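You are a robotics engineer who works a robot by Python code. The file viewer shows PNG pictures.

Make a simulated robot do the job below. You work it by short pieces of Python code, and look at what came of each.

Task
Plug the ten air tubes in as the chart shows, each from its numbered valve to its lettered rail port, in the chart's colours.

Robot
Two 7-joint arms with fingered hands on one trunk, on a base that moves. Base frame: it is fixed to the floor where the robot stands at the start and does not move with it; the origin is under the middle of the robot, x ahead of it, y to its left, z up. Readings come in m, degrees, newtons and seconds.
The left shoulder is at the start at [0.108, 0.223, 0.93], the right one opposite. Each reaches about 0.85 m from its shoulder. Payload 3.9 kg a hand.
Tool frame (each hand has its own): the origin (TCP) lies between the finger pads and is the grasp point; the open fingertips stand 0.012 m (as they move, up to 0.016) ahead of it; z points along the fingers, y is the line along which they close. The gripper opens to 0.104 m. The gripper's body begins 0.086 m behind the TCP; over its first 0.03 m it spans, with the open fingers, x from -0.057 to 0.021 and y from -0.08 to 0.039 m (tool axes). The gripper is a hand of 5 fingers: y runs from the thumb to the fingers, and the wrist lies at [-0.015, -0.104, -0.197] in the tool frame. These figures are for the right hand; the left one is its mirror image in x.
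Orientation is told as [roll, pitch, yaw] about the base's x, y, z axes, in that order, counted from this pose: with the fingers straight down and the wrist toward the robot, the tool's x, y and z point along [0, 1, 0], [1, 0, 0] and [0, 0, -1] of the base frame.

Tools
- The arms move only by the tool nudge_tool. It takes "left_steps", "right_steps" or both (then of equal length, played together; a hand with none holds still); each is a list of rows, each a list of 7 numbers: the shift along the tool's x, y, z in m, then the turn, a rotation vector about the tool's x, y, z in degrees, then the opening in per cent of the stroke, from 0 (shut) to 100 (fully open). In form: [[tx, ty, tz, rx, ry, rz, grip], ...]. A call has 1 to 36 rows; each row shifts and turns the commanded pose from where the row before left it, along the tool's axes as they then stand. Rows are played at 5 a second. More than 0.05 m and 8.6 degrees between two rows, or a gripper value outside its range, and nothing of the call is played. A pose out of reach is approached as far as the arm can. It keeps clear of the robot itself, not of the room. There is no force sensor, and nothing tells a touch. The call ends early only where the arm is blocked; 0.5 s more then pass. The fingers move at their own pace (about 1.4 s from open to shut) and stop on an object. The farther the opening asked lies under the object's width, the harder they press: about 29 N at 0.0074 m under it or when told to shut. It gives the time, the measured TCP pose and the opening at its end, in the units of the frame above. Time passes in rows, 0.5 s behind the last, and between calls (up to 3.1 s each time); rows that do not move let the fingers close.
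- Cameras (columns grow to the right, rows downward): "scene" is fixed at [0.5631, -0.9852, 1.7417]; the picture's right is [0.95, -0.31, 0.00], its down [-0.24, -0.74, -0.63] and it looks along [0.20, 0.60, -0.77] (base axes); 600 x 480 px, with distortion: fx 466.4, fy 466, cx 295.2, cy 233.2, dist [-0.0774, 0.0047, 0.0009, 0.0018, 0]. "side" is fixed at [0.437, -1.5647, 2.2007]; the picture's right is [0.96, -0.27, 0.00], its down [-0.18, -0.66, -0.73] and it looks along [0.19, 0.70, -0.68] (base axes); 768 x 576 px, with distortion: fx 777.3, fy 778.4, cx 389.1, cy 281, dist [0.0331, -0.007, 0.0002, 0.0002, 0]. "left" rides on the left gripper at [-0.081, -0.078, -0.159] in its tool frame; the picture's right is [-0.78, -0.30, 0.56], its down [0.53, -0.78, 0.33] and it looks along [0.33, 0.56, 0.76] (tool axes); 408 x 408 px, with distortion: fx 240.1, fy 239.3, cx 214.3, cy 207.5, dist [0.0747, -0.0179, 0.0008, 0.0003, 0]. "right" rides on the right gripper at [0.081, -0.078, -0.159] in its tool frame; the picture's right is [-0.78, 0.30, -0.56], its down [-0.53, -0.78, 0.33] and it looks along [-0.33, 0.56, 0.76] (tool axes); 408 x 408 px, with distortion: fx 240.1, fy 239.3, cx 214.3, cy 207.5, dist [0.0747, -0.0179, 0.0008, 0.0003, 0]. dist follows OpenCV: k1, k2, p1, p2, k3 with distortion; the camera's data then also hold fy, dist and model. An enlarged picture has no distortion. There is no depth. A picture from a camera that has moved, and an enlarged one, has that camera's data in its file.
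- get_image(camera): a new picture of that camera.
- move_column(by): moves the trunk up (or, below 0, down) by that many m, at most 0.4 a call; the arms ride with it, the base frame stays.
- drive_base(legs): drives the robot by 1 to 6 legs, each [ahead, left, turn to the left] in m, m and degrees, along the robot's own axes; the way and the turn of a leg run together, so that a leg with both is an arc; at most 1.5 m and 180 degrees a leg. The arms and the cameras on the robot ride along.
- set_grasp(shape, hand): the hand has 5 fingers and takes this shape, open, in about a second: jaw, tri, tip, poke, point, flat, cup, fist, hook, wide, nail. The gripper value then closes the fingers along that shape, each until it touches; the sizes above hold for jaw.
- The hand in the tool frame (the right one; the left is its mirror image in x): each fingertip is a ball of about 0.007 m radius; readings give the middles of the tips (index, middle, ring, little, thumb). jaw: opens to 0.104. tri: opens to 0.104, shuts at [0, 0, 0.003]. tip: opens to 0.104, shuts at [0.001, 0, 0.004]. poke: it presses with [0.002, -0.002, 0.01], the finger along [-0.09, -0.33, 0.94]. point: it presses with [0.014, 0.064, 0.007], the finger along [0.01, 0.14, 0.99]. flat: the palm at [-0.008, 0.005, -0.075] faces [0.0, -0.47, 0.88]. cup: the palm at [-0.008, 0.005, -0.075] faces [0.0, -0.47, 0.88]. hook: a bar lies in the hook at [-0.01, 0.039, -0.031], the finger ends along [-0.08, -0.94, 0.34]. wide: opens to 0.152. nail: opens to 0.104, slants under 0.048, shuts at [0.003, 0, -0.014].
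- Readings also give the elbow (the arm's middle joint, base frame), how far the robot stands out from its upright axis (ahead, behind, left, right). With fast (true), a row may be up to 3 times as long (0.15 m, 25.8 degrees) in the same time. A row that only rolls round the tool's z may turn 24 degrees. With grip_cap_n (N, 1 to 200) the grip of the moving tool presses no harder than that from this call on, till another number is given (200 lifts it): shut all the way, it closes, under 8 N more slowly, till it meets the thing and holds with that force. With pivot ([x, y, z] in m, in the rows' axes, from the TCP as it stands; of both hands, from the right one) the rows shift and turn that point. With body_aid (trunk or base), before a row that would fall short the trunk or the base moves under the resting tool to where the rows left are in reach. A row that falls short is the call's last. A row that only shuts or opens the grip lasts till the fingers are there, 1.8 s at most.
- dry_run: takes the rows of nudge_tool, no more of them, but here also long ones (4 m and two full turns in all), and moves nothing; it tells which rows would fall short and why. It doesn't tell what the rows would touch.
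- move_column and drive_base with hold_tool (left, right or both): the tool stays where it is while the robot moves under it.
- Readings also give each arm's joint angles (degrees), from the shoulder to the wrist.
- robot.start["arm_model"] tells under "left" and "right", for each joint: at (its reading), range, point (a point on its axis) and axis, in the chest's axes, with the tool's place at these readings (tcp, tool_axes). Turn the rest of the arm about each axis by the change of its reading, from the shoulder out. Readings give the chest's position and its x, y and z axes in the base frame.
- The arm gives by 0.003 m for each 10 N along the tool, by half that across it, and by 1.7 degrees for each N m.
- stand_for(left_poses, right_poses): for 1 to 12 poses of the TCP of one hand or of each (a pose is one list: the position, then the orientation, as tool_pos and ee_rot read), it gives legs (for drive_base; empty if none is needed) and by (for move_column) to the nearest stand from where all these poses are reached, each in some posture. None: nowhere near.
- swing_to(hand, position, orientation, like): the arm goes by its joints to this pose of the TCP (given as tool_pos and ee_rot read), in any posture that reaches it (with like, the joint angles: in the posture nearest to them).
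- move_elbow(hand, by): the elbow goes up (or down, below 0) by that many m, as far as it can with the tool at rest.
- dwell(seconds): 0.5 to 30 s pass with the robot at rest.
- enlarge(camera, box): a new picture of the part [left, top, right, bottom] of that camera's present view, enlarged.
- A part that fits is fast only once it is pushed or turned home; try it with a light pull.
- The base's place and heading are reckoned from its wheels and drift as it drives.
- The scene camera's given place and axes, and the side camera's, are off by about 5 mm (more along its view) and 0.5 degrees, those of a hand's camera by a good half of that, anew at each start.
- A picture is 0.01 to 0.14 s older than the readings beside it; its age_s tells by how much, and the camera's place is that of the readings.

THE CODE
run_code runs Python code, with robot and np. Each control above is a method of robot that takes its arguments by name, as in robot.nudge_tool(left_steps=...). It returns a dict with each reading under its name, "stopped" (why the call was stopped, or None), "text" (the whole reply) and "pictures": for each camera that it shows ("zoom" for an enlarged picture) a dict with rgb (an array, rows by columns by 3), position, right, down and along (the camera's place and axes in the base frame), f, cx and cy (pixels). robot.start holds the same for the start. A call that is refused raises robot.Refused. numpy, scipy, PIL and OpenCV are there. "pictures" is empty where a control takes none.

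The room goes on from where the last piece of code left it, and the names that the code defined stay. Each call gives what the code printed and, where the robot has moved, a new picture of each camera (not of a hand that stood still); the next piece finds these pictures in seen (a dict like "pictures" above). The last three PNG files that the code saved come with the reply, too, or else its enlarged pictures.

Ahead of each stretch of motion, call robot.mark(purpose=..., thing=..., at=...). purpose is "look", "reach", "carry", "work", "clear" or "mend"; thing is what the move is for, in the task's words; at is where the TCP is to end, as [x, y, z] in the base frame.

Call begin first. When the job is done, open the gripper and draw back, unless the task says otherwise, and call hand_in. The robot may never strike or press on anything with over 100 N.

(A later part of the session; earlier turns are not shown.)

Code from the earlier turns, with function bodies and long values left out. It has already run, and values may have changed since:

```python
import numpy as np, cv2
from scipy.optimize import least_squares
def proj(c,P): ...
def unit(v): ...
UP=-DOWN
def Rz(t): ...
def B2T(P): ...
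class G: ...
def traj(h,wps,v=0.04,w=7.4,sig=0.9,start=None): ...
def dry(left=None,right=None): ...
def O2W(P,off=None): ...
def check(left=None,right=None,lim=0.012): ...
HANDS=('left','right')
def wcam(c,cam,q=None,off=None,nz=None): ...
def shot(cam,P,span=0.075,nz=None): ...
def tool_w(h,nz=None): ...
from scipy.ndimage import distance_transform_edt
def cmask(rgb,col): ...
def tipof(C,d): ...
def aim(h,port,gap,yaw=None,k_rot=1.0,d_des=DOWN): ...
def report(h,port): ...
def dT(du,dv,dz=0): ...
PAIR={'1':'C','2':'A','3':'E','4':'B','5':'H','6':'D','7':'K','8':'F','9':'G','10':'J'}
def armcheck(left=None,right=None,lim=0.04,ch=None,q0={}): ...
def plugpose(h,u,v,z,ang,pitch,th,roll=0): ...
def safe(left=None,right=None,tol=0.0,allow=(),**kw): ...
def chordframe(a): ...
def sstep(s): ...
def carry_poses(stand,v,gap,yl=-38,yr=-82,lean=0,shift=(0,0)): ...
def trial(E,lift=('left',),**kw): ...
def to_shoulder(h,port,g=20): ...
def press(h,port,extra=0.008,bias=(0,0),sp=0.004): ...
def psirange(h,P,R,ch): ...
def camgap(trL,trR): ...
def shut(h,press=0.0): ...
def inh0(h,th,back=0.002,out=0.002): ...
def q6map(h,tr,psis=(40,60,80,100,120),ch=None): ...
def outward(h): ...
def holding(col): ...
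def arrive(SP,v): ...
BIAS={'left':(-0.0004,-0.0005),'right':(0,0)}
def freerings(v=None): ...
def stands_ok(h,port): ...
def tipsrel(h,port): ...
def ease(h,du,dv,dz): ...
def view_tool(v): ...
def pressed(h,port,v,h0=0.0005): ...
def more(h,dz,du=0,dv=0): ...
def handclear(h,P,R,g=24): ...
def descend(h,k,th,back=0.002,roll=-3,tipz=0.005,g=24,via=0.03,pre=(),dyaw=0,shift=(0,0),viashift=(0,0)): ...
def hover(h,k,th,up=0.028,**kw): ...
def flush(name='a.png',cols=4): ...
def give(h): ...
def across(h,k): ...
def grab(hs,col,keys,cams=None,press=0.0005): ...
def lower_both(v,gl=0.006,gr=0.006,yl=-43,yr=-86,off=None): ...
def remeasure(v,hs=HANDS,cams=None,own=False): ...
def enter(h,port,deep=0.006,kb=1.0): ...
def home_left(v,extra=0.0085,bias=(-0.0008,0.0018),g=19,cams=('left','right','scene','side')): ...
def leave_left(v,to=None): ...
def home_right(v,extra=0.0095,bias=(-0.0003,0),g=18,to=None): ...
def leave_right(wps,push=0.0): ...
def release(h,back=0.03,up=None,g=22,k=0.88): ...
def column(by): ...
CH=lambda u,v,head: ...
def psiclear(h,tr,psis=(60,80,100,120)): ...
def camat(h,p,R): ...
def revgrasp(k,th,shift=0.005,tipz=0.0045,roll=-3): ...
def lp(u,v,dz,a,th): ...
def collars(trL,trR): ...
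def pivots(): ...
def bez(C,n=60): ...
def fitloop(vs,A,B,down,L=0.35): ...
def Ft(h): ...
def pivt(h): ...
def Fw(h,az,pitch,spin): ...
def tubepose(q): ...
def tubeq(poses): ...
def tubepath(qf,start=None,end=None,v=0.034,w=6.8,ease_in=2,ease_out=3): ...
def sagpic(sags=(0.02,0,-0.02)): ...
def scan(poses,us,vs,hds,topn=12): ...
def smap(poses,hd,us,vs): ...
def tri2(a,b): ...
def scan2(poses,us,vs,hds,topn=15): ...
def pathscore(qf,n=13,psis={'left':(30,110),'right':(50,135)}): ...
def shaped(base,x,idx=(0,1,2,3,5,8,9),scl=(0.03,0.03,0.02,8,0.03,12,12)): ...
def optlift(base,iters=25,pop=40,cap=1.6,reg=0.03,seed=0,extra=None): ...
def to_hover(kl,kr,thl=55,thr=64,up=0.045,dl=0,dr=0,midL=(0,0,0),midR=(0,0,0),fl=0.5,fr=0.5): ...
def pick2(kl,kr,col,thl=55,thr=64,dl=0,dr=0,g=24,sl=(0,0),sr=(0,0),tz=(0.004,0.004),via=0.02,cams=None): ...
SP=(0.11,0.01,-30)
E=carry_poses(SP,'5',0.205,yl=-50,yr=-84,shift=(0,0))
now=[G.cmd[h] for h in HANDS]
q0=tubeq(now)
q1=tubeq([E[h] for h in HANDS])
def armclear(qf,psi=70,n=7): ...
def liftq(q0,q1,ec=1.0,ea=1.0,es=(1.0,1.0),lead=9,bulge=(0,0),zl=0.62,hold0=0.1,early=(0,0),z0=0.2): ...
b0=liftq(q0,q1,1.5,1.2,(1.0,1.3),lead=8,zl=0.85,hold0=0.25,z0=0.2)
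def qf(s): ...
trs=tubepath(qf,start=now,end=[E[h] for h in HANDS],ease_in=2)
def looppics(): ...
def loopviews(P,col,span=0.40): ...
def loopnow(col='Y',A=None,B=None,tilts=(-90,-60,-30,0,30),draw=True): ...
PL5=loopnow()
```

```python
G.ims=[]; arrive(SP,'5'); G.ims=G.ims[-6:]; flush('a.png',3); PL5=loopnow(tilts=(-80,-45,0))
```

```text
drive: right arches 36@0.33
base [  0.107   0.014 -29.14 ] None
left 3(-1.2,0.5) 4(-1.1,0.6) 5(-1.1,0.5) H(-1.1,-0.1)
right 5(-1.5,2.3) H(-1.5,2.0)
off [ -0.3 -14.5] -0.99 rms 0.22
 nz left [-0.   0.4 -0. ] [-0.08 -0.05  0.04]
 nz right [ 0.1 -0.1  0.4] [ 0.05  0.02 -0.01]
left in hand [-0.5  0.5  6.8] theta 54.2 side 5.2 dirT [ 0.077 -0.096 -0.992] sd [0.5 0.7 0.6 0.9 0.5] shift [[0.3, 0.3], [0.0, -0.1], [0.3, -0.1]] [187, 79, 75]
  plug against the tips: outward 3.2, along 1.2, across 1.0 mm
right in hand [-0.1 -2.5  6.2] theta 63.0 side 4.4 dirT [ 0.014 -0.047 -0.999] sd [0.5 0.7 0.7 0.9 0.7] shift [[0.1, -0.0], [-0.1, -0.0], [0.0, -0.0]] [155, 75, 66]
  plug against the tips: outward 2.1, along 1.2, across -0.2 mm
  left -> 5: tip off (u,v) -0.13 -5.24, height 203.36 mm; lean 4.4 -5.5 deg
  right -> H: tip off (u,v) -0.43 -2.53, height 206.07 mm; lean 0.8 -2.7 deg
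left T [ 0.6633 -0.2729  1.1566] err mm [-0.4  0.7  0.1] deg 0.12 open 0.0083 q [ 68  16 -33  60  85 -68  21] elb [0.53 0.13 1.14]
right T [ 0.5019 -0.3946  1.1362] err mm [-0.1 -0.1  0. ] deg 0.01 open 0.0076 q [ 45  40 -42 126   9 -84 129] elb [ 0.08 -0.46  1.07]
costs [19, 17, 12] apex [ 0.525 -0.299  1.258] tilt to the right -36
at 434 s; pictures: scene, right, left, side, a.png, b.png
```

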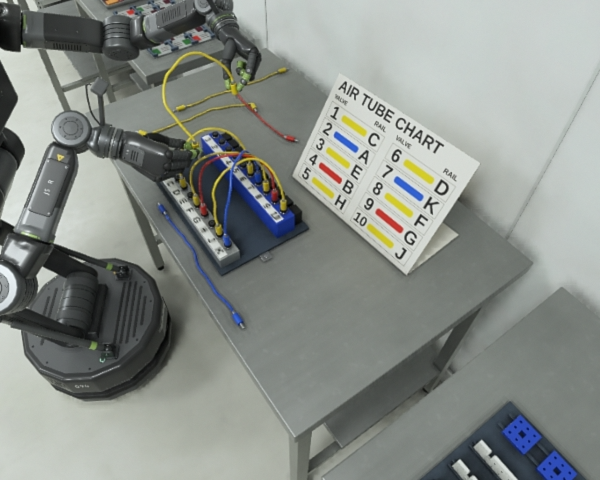

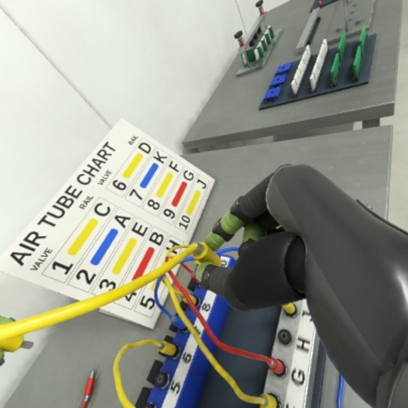

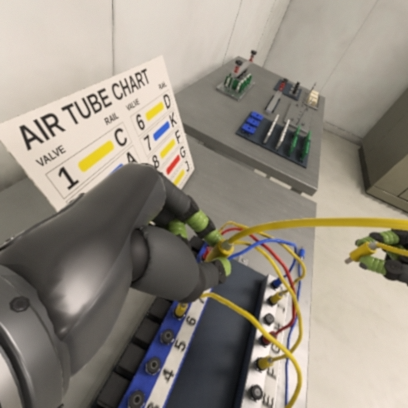

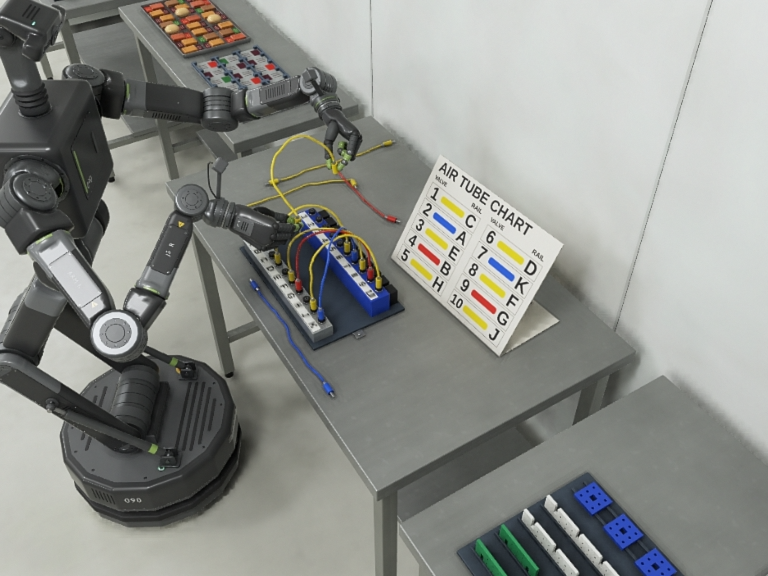

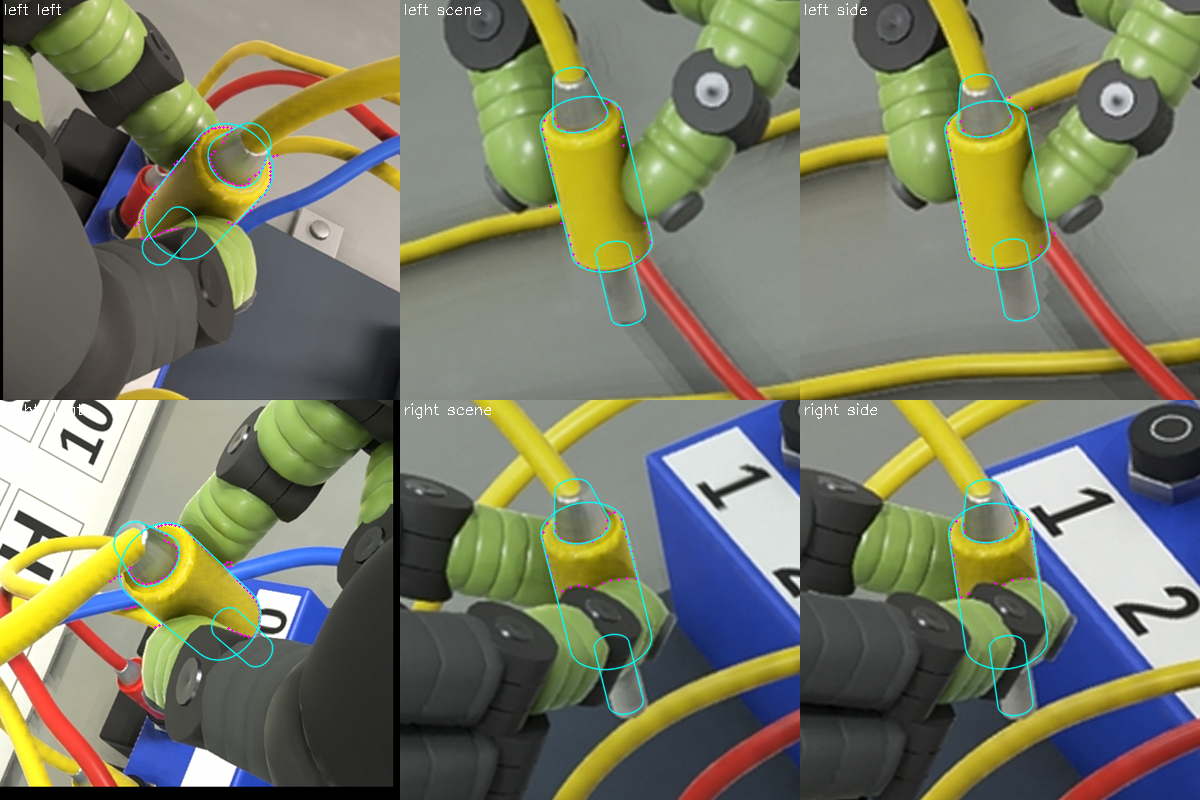

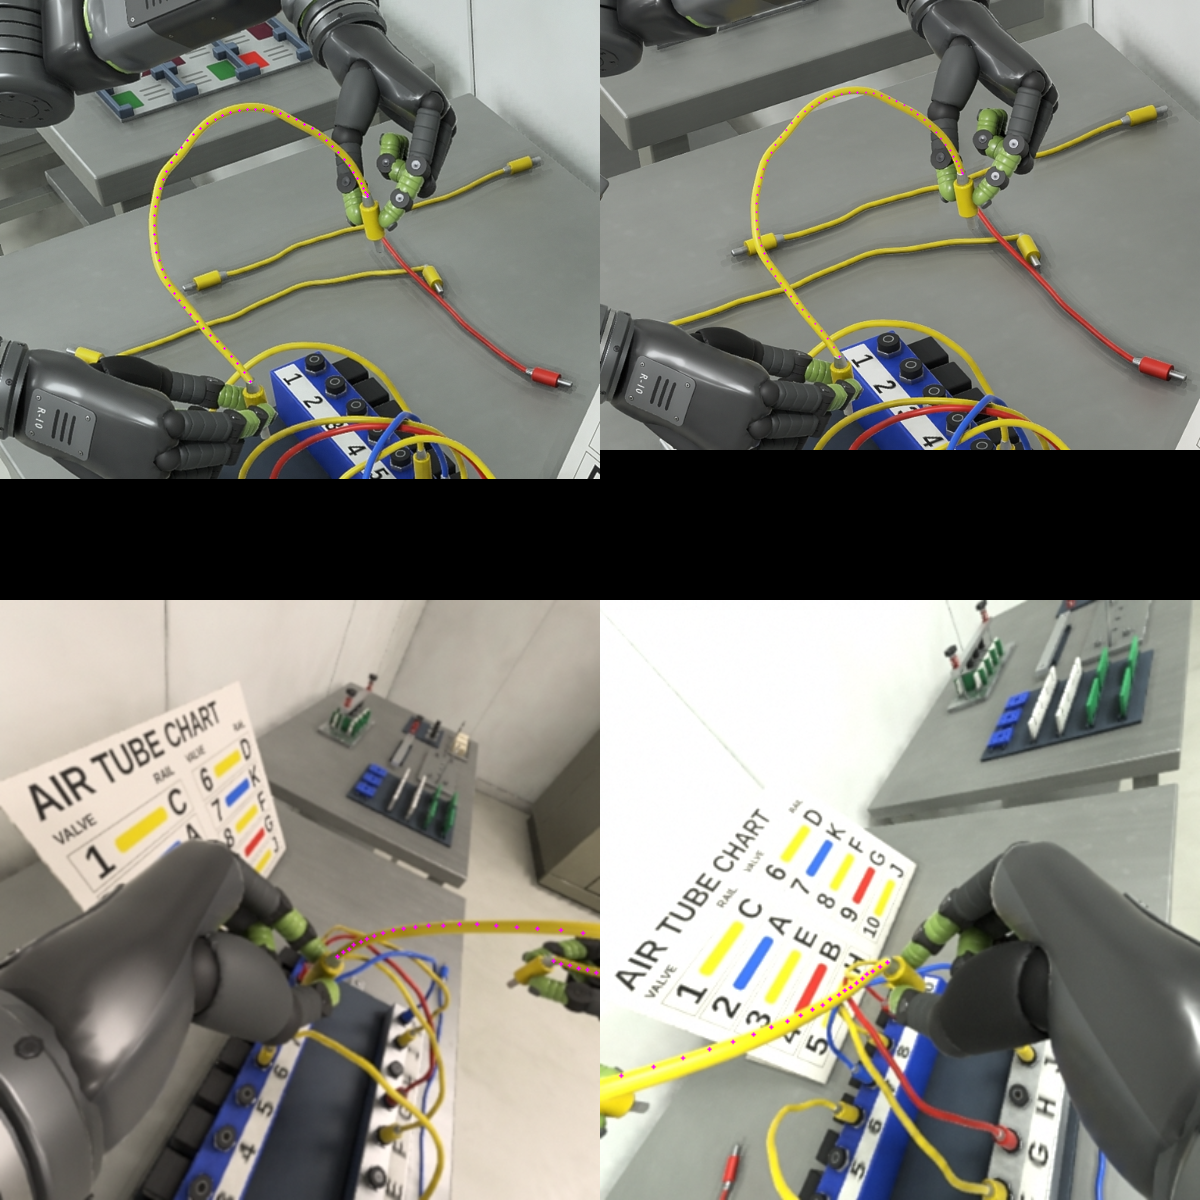

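```python
def dlean(deg,v):
    t=unit((G.po[v]-G.po[PAIR[v]])*[1,1,0]); n=np.cross(t,UP)      # n: to the right of the chord
    return unit(-UP*np.cos(np.radians(deg))-n*np.sin(np.radians(deg)))
PLm,RLm=aim('left','5',0.115,-46,d_des=dlean(11,'5')); PRm,RRm=aim('right','H',0.115,-86,d_des=dlean(4,'5'))
trL=traj('left',[(PLm+dT(0.010,0.010),RLm,0,0.022)],sig=0.9,w=5); trR=traj('right',[(PRm+dT(-0.016,0.0),RRm,0,0.022)],sig=0.9)
print(len(trL),len(trR),collars(trL,trR)); check(trL,trR,lim=0.03); armcheck(trL,trR); o=dry(trL,trR)
trs2=lower_both('5',yl=-43,yr=-86,off={'left':(0.012,0.008),'right':(-0.016,0.0)}); check(*trs2,lim=0.03)
for yr in (-80,-83,-86,-89,-92):
    print(yr,[handclear('right',O2W(P),Rz(G.off[2])@R,g) for (P,R),g in ((aim('right','H',0.03,yr),0),(aim('right','H',-0.003,yr),0),(aim('right','H',0.016,yr),18))])
```

```text
10 7 [191, 195, 201, 208, 215, 219, 220, 220, 221, 221]
check(10 rows): right arches itip 23.3mm@6
arms: clear | left end q [ 69  11 -34  43  80 -75  23] elb [0.53 0.09 1.14] | right end q [ 33  41 -41 124   4 -78 134] elb [ 0.04 -0.44  1.03]
dry(10 rows): every row is in reach
left fingertips at the last pose, as now bent (base frame): [[0.733, -0.072, 1.063], [0.753, -0.023, 1.093], [0.756, -0.007, 1.085], [0.76, 0.004, 1.079], [0.714, -0.058, 1.068]]
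right fingertips at the last pose, as now bent (base frame): [[0.587, -0.25, 1.042], [0.53, -0.26, 1.065], [0.516, -0.262, 1.053], [0.505, -0.264, 1.046], [0.576, -0.228, 1.043]]
check(12 rows): right arches itip 11.8mm@6; right arches idip 8.3mm@7; left arches itip 23.1mm@8; left ports itip 19.3mm@11; right ports itip 10.3mm@11; right ports idip 9.6mm@11; left ports idip 28.6mm@11; right rail rpip 25.9mm@11
-80 ['ports:itip 26 arches:idip 5', 'rail:rpip 16 ports:idip 3 arches:idip 8', 'rail:lpip 33 ports:itip 13 arches:idip 5']
-83 ['ports:itip 26 arches:idip 6', 'rail:rpip 17 ports:idip 4 arches:idip 9', 'rail:lpip 34 ports:itip 13 arches:idip 6']
-86 ['ports:itip 26 arches:idip 8', 'rail:rpip 17 ports:idip 6 arches:idip 10', 'rail:lpip 34 ports:itip 13 arches:idip 7']
-89 ['ports:itip 27 arches:idip 9', 'rail:rpip 18 ports:idip 7 arches:idip 11', 'rail:lpip 35 ports:itip 13 arches:idip 9']
-92 ['ports:itip 27 arches:idip 10', 'rail:rpip 18 ports:idip 8 arches:idip 13', 'rail:lpip 35 ports:itip 14 arches:idip 10']
at 434 s; pictures: scene, side
```

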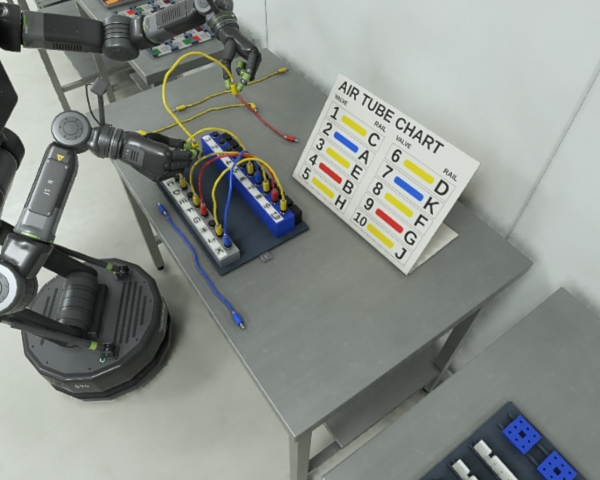

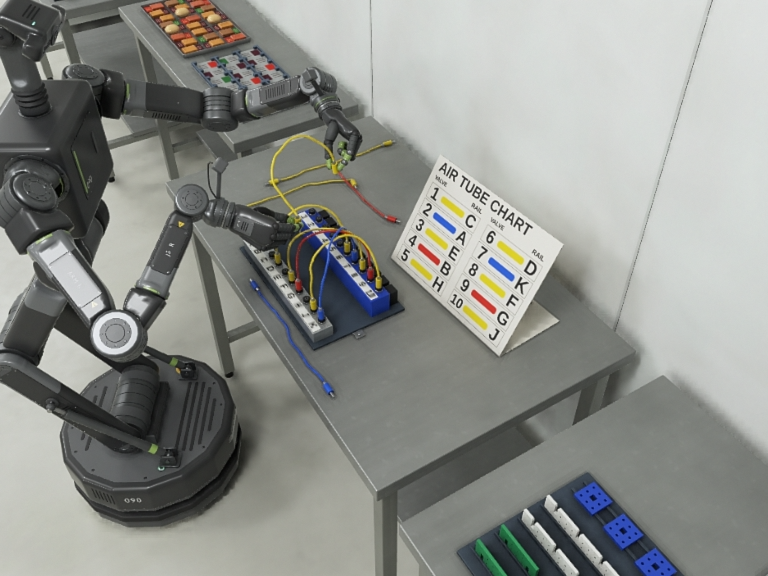

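```python
PRm,RRm=aim('right','H',0.115,-89,d_des=dlean(4,'5')); trR=traj('right',[(PRm+dT(-0.014,0.002),RRm,0,0.015)],sig=0.9)
trL=traj('left',[(PLm+dT(0.006,0.008),RLm,0,0.022)],sig=0.9,w=5)
robot.mark(purpose='carry',thing='yellow air tube from valve 5 to rail port H',at=[float(x) for x in G.po['5']+UP*0.03])
safe(trL,trR); G.ims=[]; holding('Y'); report('left','5'); report('right','H'); flush('a.png',3); PL5=loopnow(tilts=(-60,-30,0,30,60))
```

```text
check(10 rows): clear
arms: clear | left end q [ 69  11 -35  44  80 -75  24] elb [0.52 0.09 1.14] | right end q [ 35  40 -44 124   2 -82 137] elb [ 0.05 -0.44  1.03]
left T [ 0.6748 -0.2677  1.0684] err mm [-0.  -0.8  0.4] deg 0.14 open 0.0083 q [ 69  13 -37  46  82 -73  26] elb [0.53 0.11 1.14]
right T [ 0.491  -0.3931  1.0446] err mm [ 1.4  0.1 -0.4] deg 0.37 open 0.0076 q [ 34  39 -44 124   1 -82 137] elb [ 0.05 -0.43  1.03]
left in hand [-0.6 -0.   6.2] theta 56.0 side 2.2 dirT [-0.135  0.2   -0.97 ] sd [0.5 0.7 0.7 0.7 0.5] shift [[0.6, 0.9], [0.4, -0.1], [0.7, -0.2]] [165, 81, 83]
  plug against the tips: outward 2.7, along 0.6, across 0.4 mm
right in hand [ 1.4 -2.8  4.1] theta 64.8 side 5.3 dirT [-0.066  0.037 -0.997] sd [0.5 0.7 1.  1.7 0.8] shift [[-0.2, -0.0], [-0.3, 0.1], [0.0, -0.0]] [128, 67, 68]
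  plug against the tips: outward 0.9, along -1.2, across -0.5 mm
  left -> 5: tip off (u,v) 5.16 8.25, height 116.46 mm; lean -7.7 11.4 deg
  right -> H: tip off (u,v) -14.26 1.75, height 117.19 mm; lean -3.8 2.1 deg
costs [105, 118, 98, 44, 7] apex [ 0.616 -0.425  1.139] tilt to the right 52
at 437 s; pictures: scene, right, left, side, a.png, b.png
```

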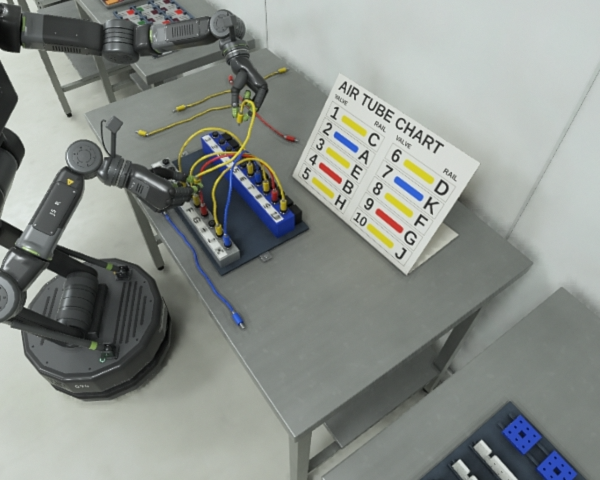

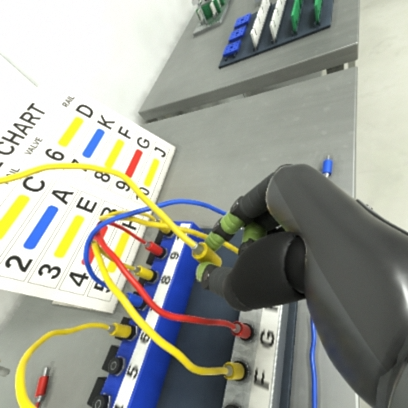

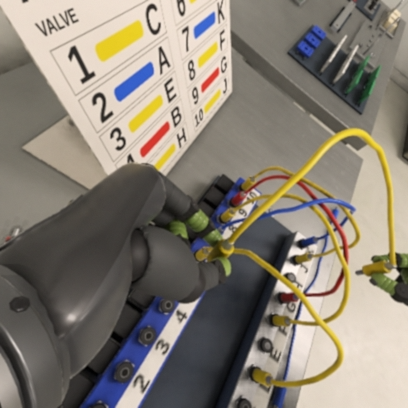

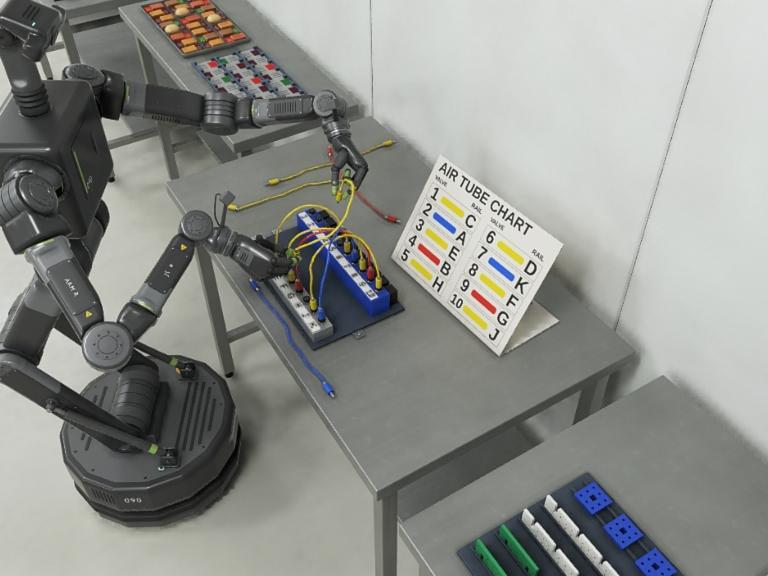

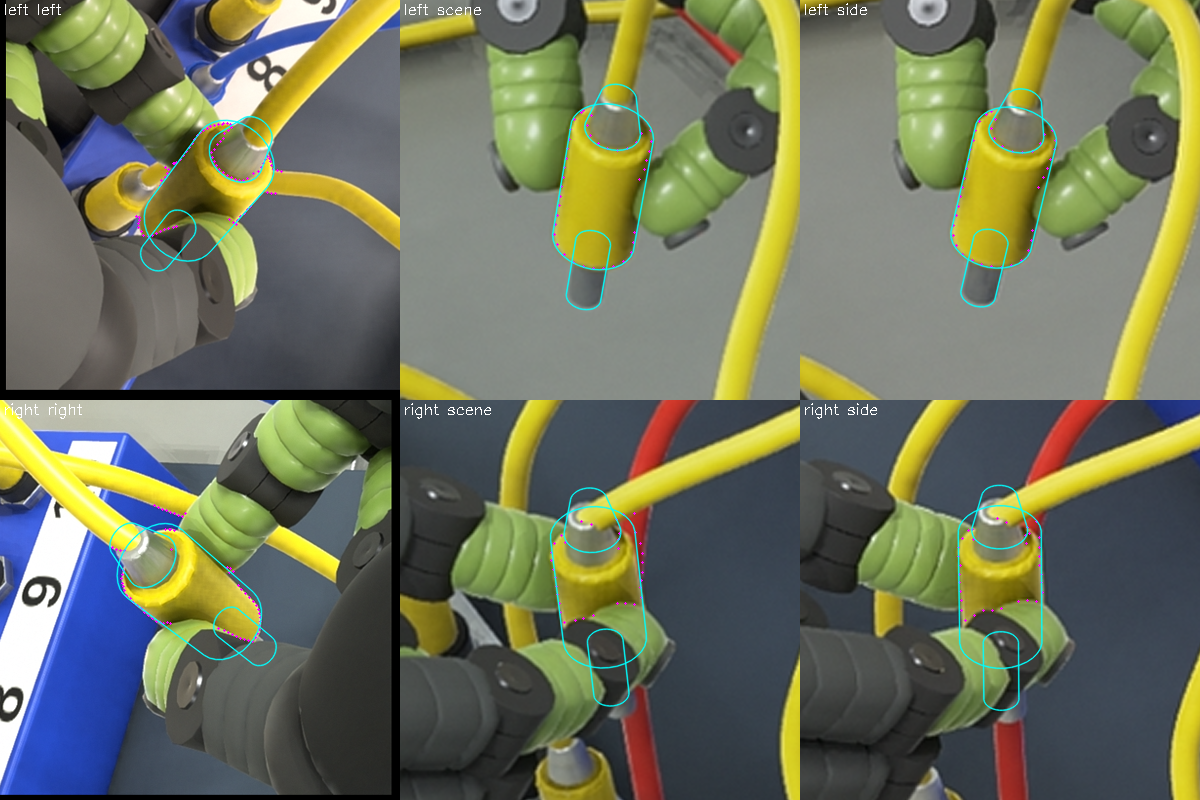

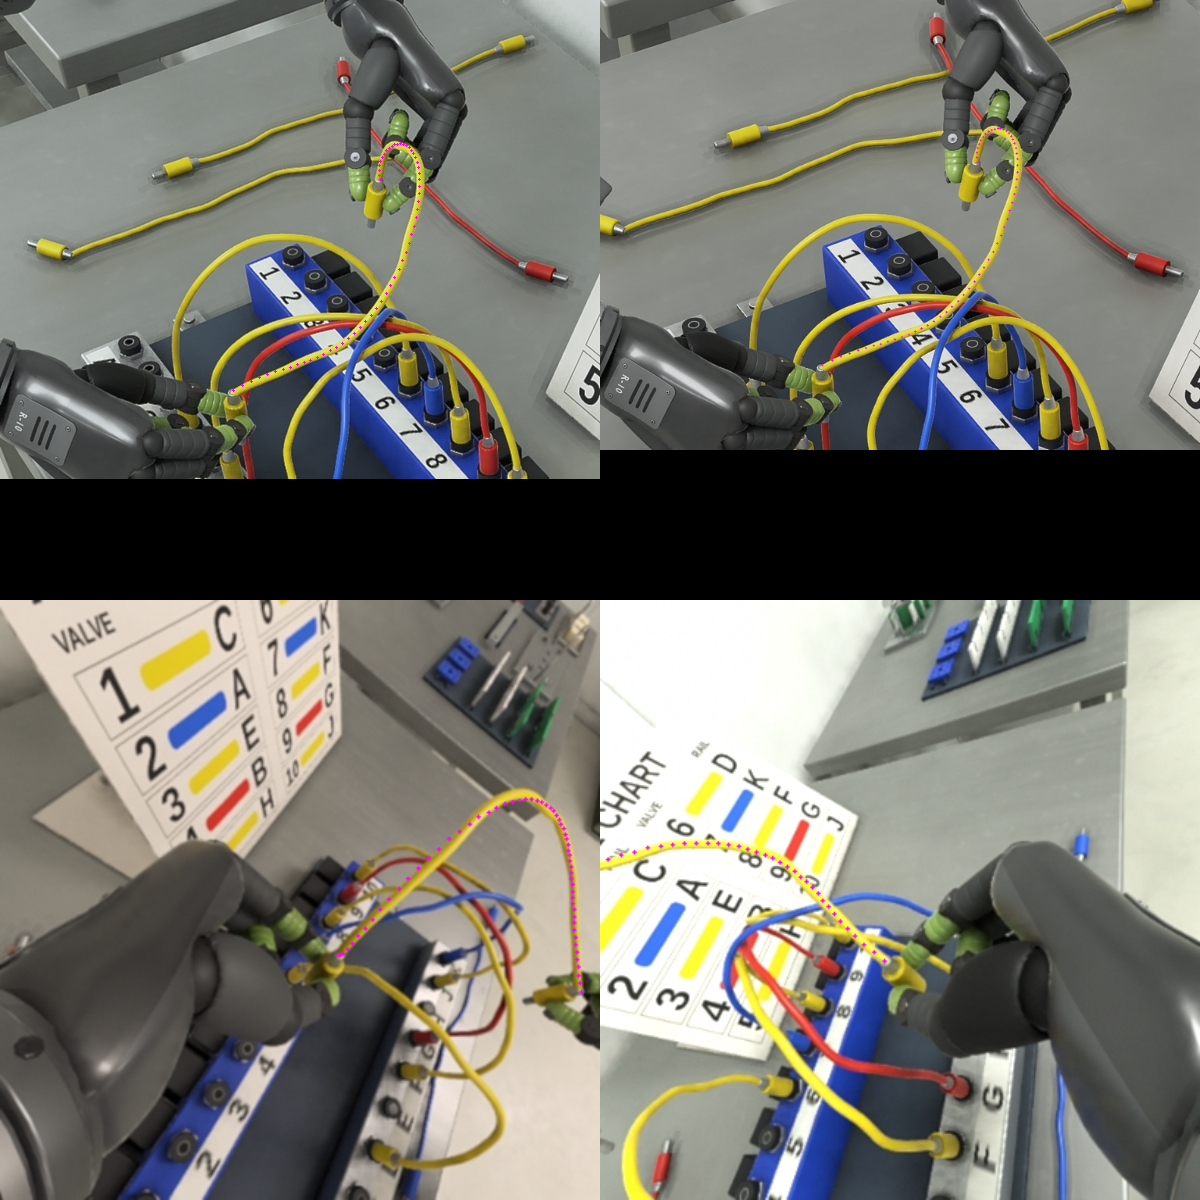

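```python
G.inh['right']=(np.array([0.0,-0.0026,0.006]),unit(np.array([-0.892,0.070,0.447])))
trs=[]
for h,port,yaw,o1,dl in (('left','5',-43,(0.006,0.006),3),('right','H',-89,(-0.009,0.002),0)):
    P,R=aim(h,port,0.006,yaw); P1,R1=aim(h,port,0.06,yaw,d_des=dlean(dl,'5'))
    trs.append(traj(h,[(P1+dT(*o1),R1,0,0.018),(P+UP*0.02,R,0,0.016),(P,R,0,0.009)],sig=0.9,w=4))
print([len(t) for t in trs]); o=dry(*trs)
safe(*trs,allow=('arches',) if False else ()); G.ims=[]; remeasure('5'); G.ims=G.ims[-8:]; flush('a.png',4); PL5=loopnow(tilts=(-30,0,30,60))
```

```text
[13, 11]
dry(13 rows): every row is in reach
left fingertips at the last pose, as now bent (base frame): [[0.722, -0.08, 0.956], [0.734, -0.026, 0.982], [0.738, -0.011, 0.972], [0.742, -0.001, 0.965], [0.702, -0.067, 0.955]]
right fingertips at the last pose, as now bent (base frame): [[0.6, -0.244, 0.931], [0.542, -0.251, 0.95], [0.528, -0.253, 0.937], [0.517, -0.254, 0.929], [0.59, -0.222, 0.931]]
check(13 rows): right arches idip 10.4mm@7; right ports itip 9.7mm@10; right ports idip 9.0mm@10
arms: clear | left end q [ 52  15 -36  53  86 -53  10] elb [0.49 0.13 1.06] | right end q [ 24  37 -50 110 -19 -64 149] elb [ 0.02 -0.41  1.  ]
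left T [ 0.665  -0.2694  0.9574] err mm [-0.9 -0.3 -0.7] deg 0.24 open 0.0083 q [ 50  14 -32  55  82 -55  11] elb [0.49 0.14 1.05]
right T [ 0.5021 -0.3942  0.9348] err mm [ 0.4 -0.9  1.2] deg 0.26 open 0.007 q [ 24  36 -49 110 -19 -64 149] elb [ 0.03 -0.41  1.  ]
left 3(1.6,-1.7)
right 
left in hand [-1.3  0.9  6.5] theta 53.3 side 7.3 dirT [ 0.029 -0.092 -0.995] sd [0.5 0.7 0.7 1.5 0.9] shift [[-0.9, -1.3], [-0.5, 0.1], [-1.3, 0.2]] [151, 33, 39]
  plug against the tips: outward 3.4, along 0.5, across 1.3 mm
  left -> 5: tip off (u,v) 1.70 -1.56, height 5.95 mm; lean 1.6 -5.3 deg
right in hand [-0.8 -1.   7.8] theta 60.7 side 6.1 dirT [ 0.067 -0.009 -0.998] sd [0.4 0.5 0.6 0.8 0.6] shift [[-0.6, -0.0], [0.1, -0.3], [0.4, -0.3], [-1.3, 0.4]] [165, 186, 67, 49]
  plug against the tips: outward 3.9, along 1.9, across 0.0 mm
  right -> H: tip off (u,v) 2.58 -1.22, height 3.99 mm; lean 3.8 -0.5 deg
costs [51, 12, 50, 29] apex [ 0.557 -0.342  1.085] tilt to the right -7
at 440 s; pictures: scene, right, left, side, a.png, b.png
```

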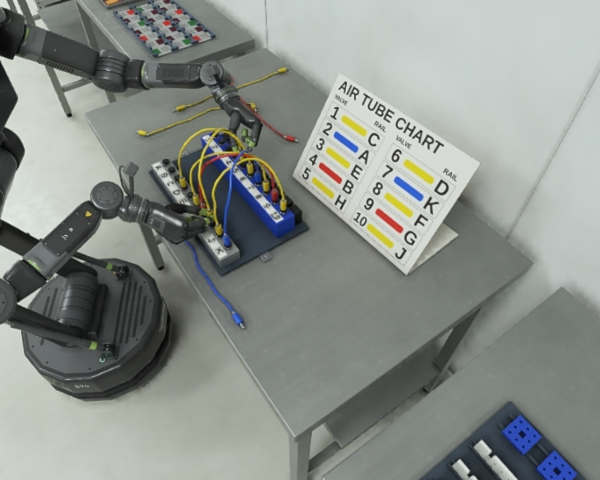

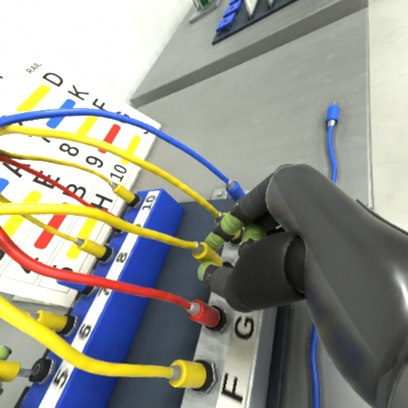

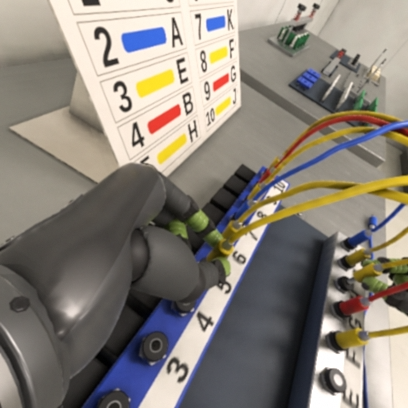

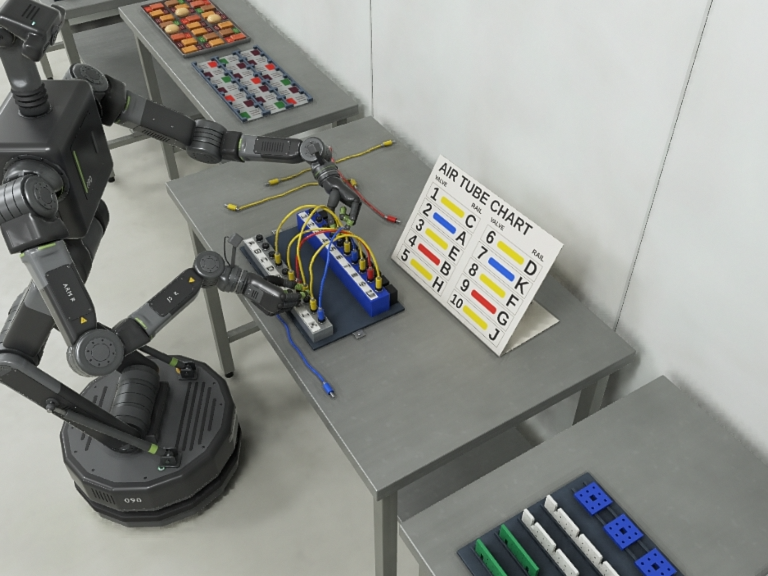

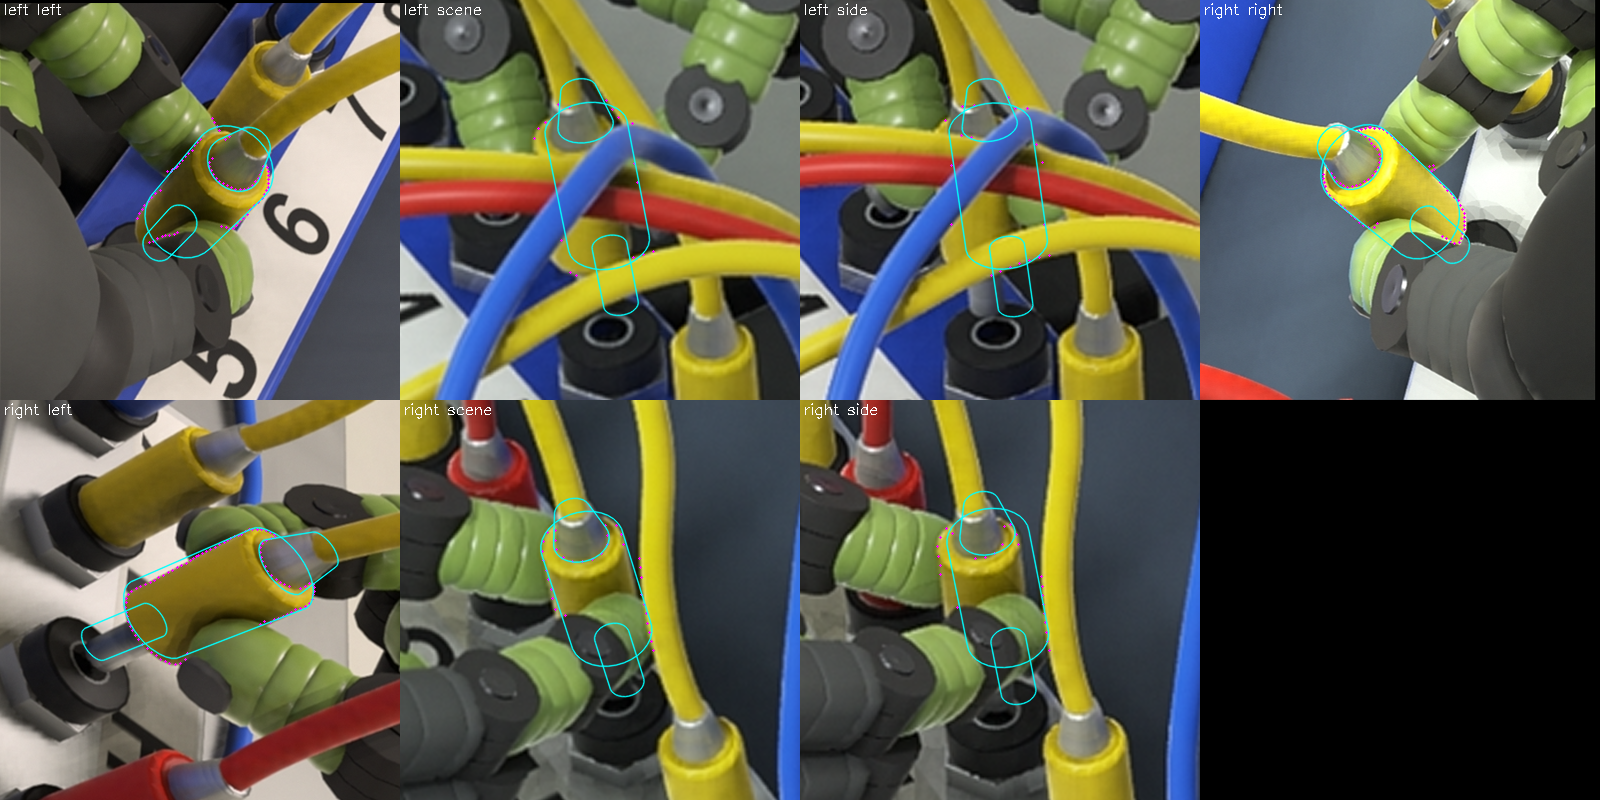

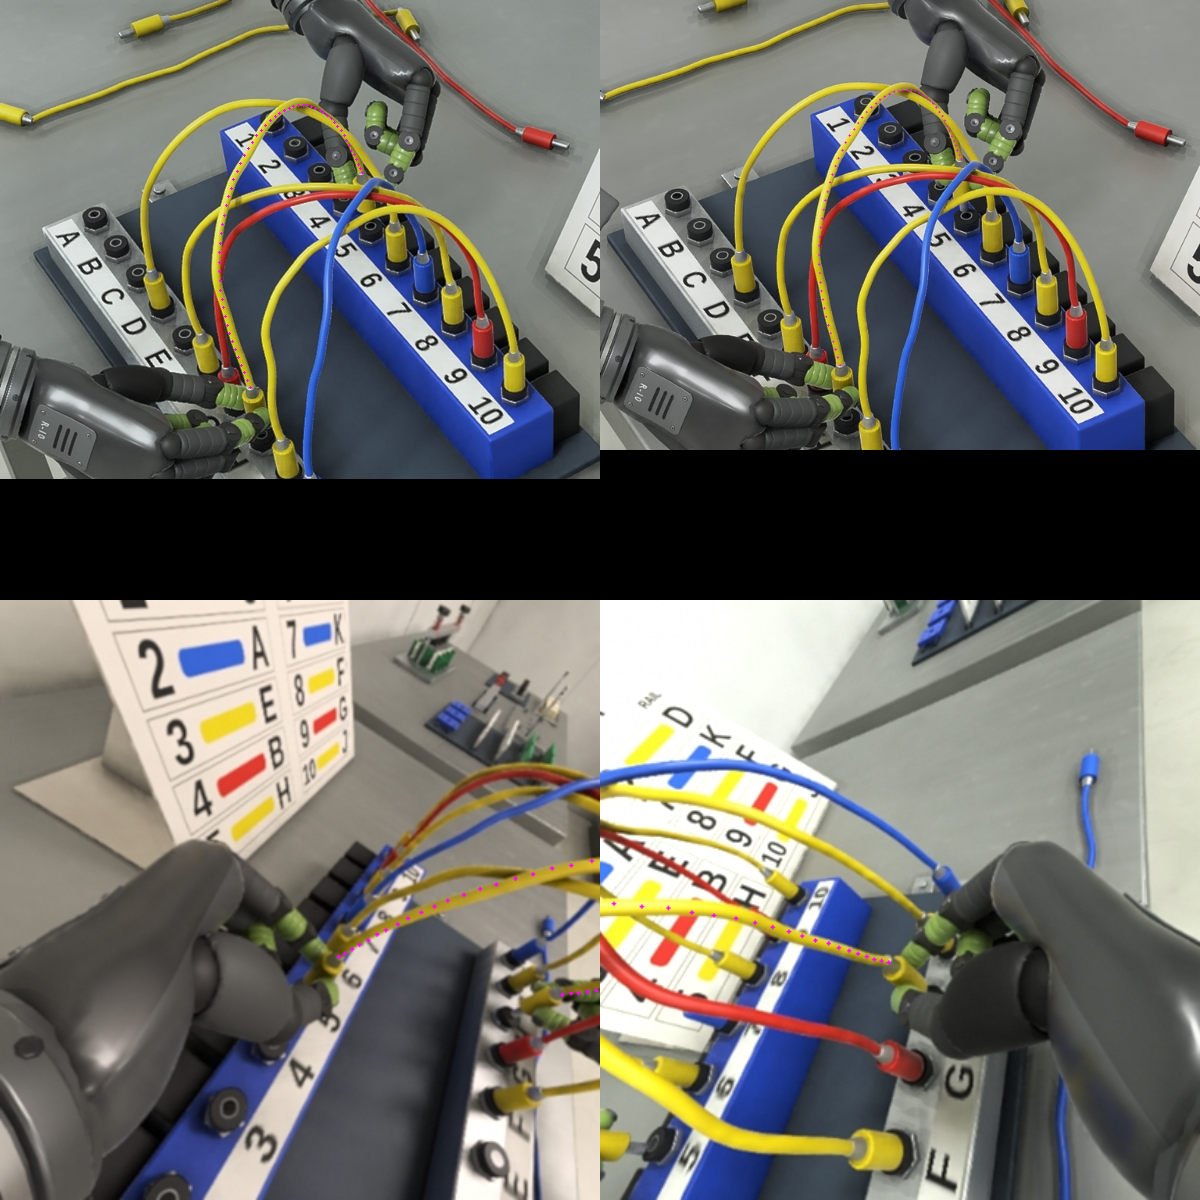

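```python
def crops(P,cams,half=0.016,size=560):
    out=[]; G.ims=[]
    for cam in cams:
        c=shot(cam,P,span=half*2.6)
        uv=proj(c,[P])[0]; z=(P-c['position'])@c['along']; r=half*c['f']/z; s=size/(2*r)
        M=np.array([[s,0,size/2-s*uv[0]],[0,s,size/2-s*uv[1]]]); im=cv2.warpAffine(c['rgb'],M,(size,size),flags=cv2.INTER_CUBIC)
        out.append((cam,c,M)); 
        for k in range(0,size,40):
            cv2.line(im,(k,0),(k,6),(255,0,255),1); cv2.line(im,(0,k),(6,k),(255,0,255),1)
        cv2.putText(im,cam,(10,22),0,0.6,(255,0,255),1); G.ims.append(im)
    return out
def pc(cr,P): return proj(cr[1],P)@cr[2][:,:2].T+cr[2][:,2]
C5=crops(G.po['5']+UP*0.007,('right','scene','side')); flush('a.png',3)
CH_=crops(G.po['H']+UP*0.007,('left','scene','side')); flush('b.png',3)
for cr in C5: print(cr[0],pc(cr,[G.po['5']]).round(1))
for cr in CH_: print(cr[0],pc(cr,[G.po['H']]).round(1))
```

```text
right [[398.3 293.4]]
scene [[290.5 371.5]]
side [[285.6 373.2]]
left [[188.5 325.1]]
scene [[296.9 359.5]]
side [[289.2 367.2]]
at 440 s; pictures: a.png, b.png
```

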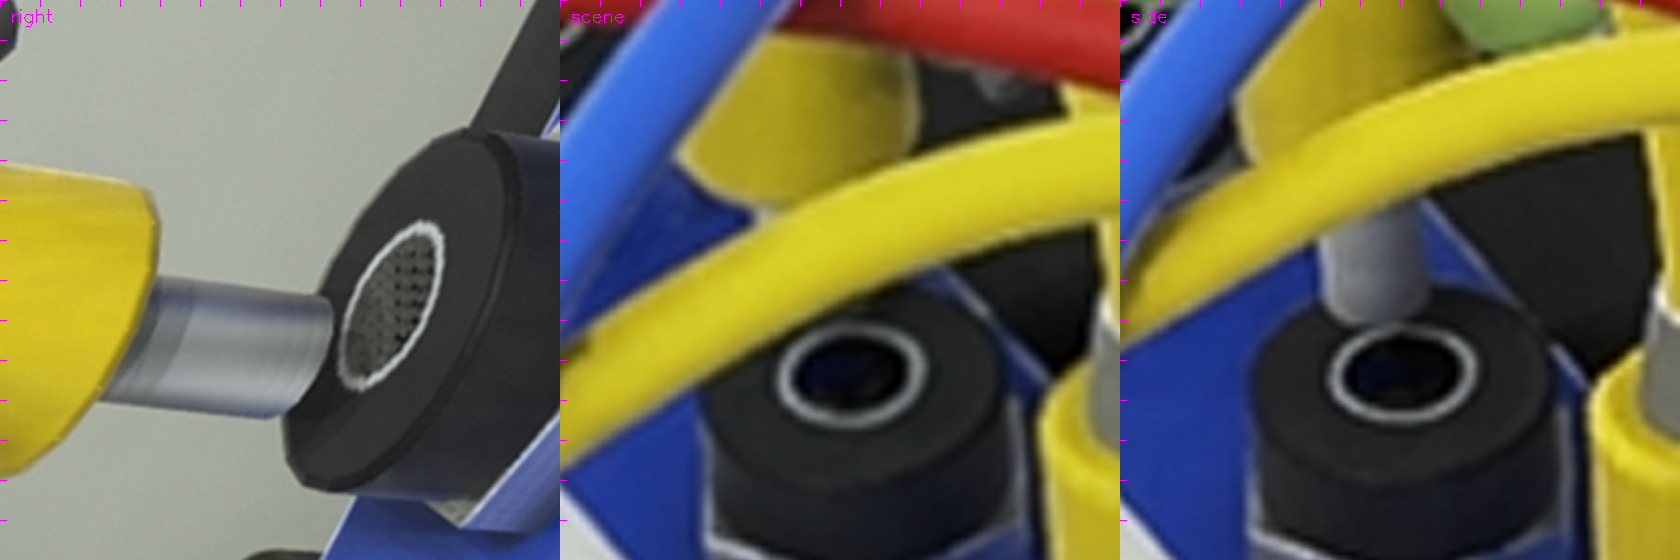

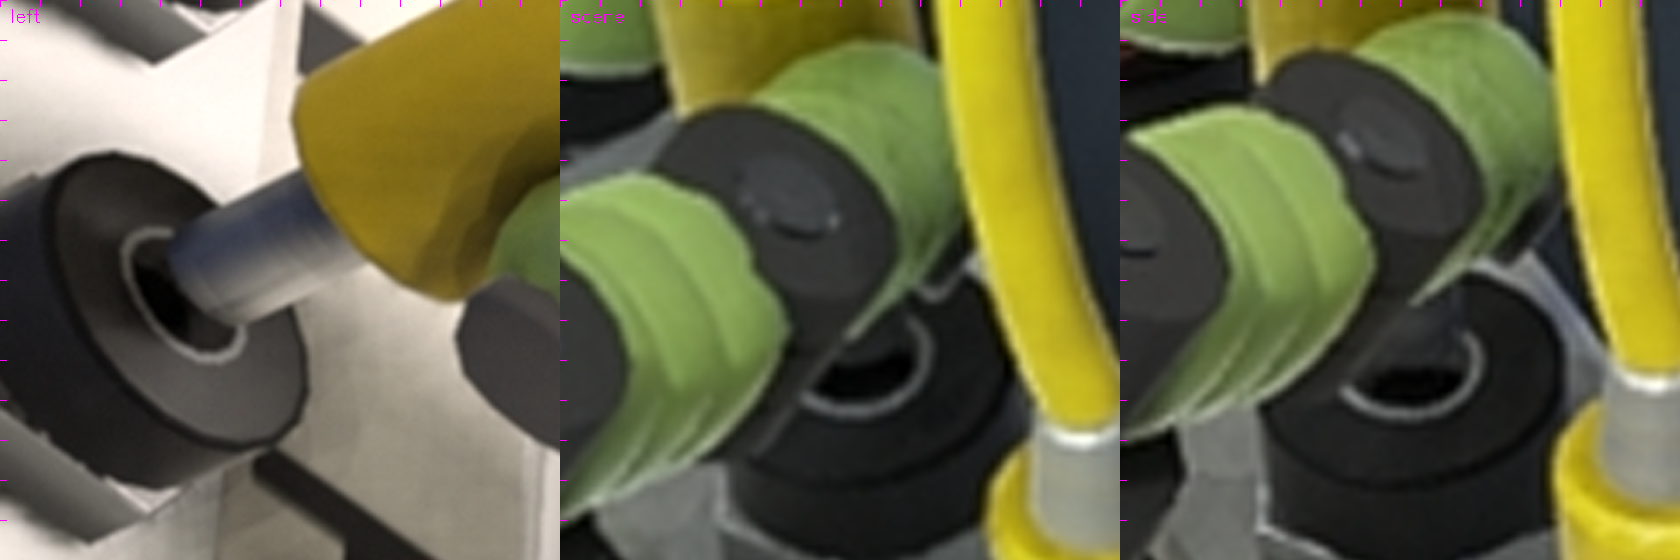

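```python
def reltri(crs,port,obs):
    """obs: cam -> (hole px, point px); gives the point relative to the port, world axes"""
    P=G.po[port]; cr={c[0]:c for c in crs}
    f=lambda x:np.concatenate([(pc(cr[k],[P+x])[0]-pc(cr[k],[P])[0])-(np.array(b)-np.array(a)) for k,(a,b) in obs.items()])
    r=least_squares(f,np.array([0,0,0.005]),x_scale=0.001); print(port,'(u,v,z) mm',(B2T(r.x)*1000).round(2),'res px',r.fun.round(0)); return r.x
t5=reltri(C5,'5',{'right':((393,306),(295,357)),'side':((283,374),(256,290))})
s5=reltri(C5,'5',{'right':((393,306),(72,335)),'scene':((292,374),(236,122)),'side':((283,374),(240,108))})
tH=reltri(CH_,'H',{'left':((184,296),(208,277)),'side':((290,367),(293,333)),'scene':((300,362),(297,328))})
for h,port,t in (('left','5',t5),('right','H',tH)):
    p,R=tool_w(h); C=p+R@G.inh[h][0]; d=R@G.inh[h][1]; print(h,'model tip',(B2T(tipof(C,d)-G.po[port])*1000).round(2))
print(B2T(unit(t5-s5)).round(3),np.linalg.norm(t5-s5),BIAS)
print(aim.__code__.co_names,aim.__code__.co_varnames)
```

```text
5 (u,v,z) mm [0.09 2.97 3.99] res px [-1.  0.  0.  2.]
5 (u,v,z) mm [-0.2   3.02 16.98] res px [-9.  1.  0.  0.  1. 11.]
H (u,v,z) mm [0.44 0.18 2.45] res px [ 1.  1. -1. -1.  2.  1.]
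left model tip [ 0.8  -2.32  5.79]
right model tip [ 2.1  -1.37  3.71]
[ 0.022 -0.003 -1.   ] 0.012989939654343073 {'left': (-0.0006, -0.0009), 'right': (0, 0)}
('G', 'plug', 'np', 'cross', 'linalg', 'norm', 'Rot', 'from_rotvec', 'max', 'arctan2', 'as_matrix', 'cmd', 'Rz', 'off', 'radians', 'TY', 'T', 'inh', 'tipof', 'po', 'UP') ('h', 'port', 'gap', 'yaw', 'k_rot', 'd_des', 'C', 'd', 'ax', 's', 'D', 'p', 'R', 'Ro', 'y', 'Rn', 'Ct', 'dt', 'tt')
at 440 s; pictures: none, as the robot has not moved
```

```python
p,R=G.cmd['left']; trL=traj('left',[(p+dT(-0.0001,-0.0030,-0.002),R,0,0.002)],sig=0.4)
p,R=G.cmd['right']; trR=traj('right',[(p+dT(-0.0004,-0.0002,-0.001),R,0,0.002),(p+dT(-0.0004,-0.0002,-0.008),R,0,0.003)],sig=0.4)
robot.mark(purpose='work',thing='yellow air tube, plugs into valve 5 and rail port H',at=[float(x) for x in G.po['5']+UP*0.02])
safe(trL,trR,allow=('ports','arches'))
C5=crops(G.po['5']+UP*0.007,('right','scene','side')); flush('a.png',3)
CH_=crops(G.po['H']+UP*0.007,('left','scene','side')); flush('b.png',3)
```

```text
check(4 rows): right ports itip 10.2mm@3; right ports idip 7.7mm@3
arms: clear | left end q [ 51  13 -32  51  83 -55   9] elb [0.49 0.12 1.05] | right end q [ 24  36 -50 109 -20 -63 150] elb [ 0.02 -0.41  1.  ]
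left T [ 0.6649 -0.2712  0.9564] err mm [-1.2  0.8  0.2] deg 0.30 open 0.0083 q [ 50  13 -32  54  82 -54  10] elb [0.48 0.13 1.05]
right T [ 0.5022 -0.3943  0.9271] err mm [ 0.8 -0.7  1.5] deg 0.17 open 0.0078 q [ 23  36 -49 109 -20 -63 150] elb [ 0.02 -0.4   0.99]
at 441 s; pictures: scene, right, side, a.png, b.png
```

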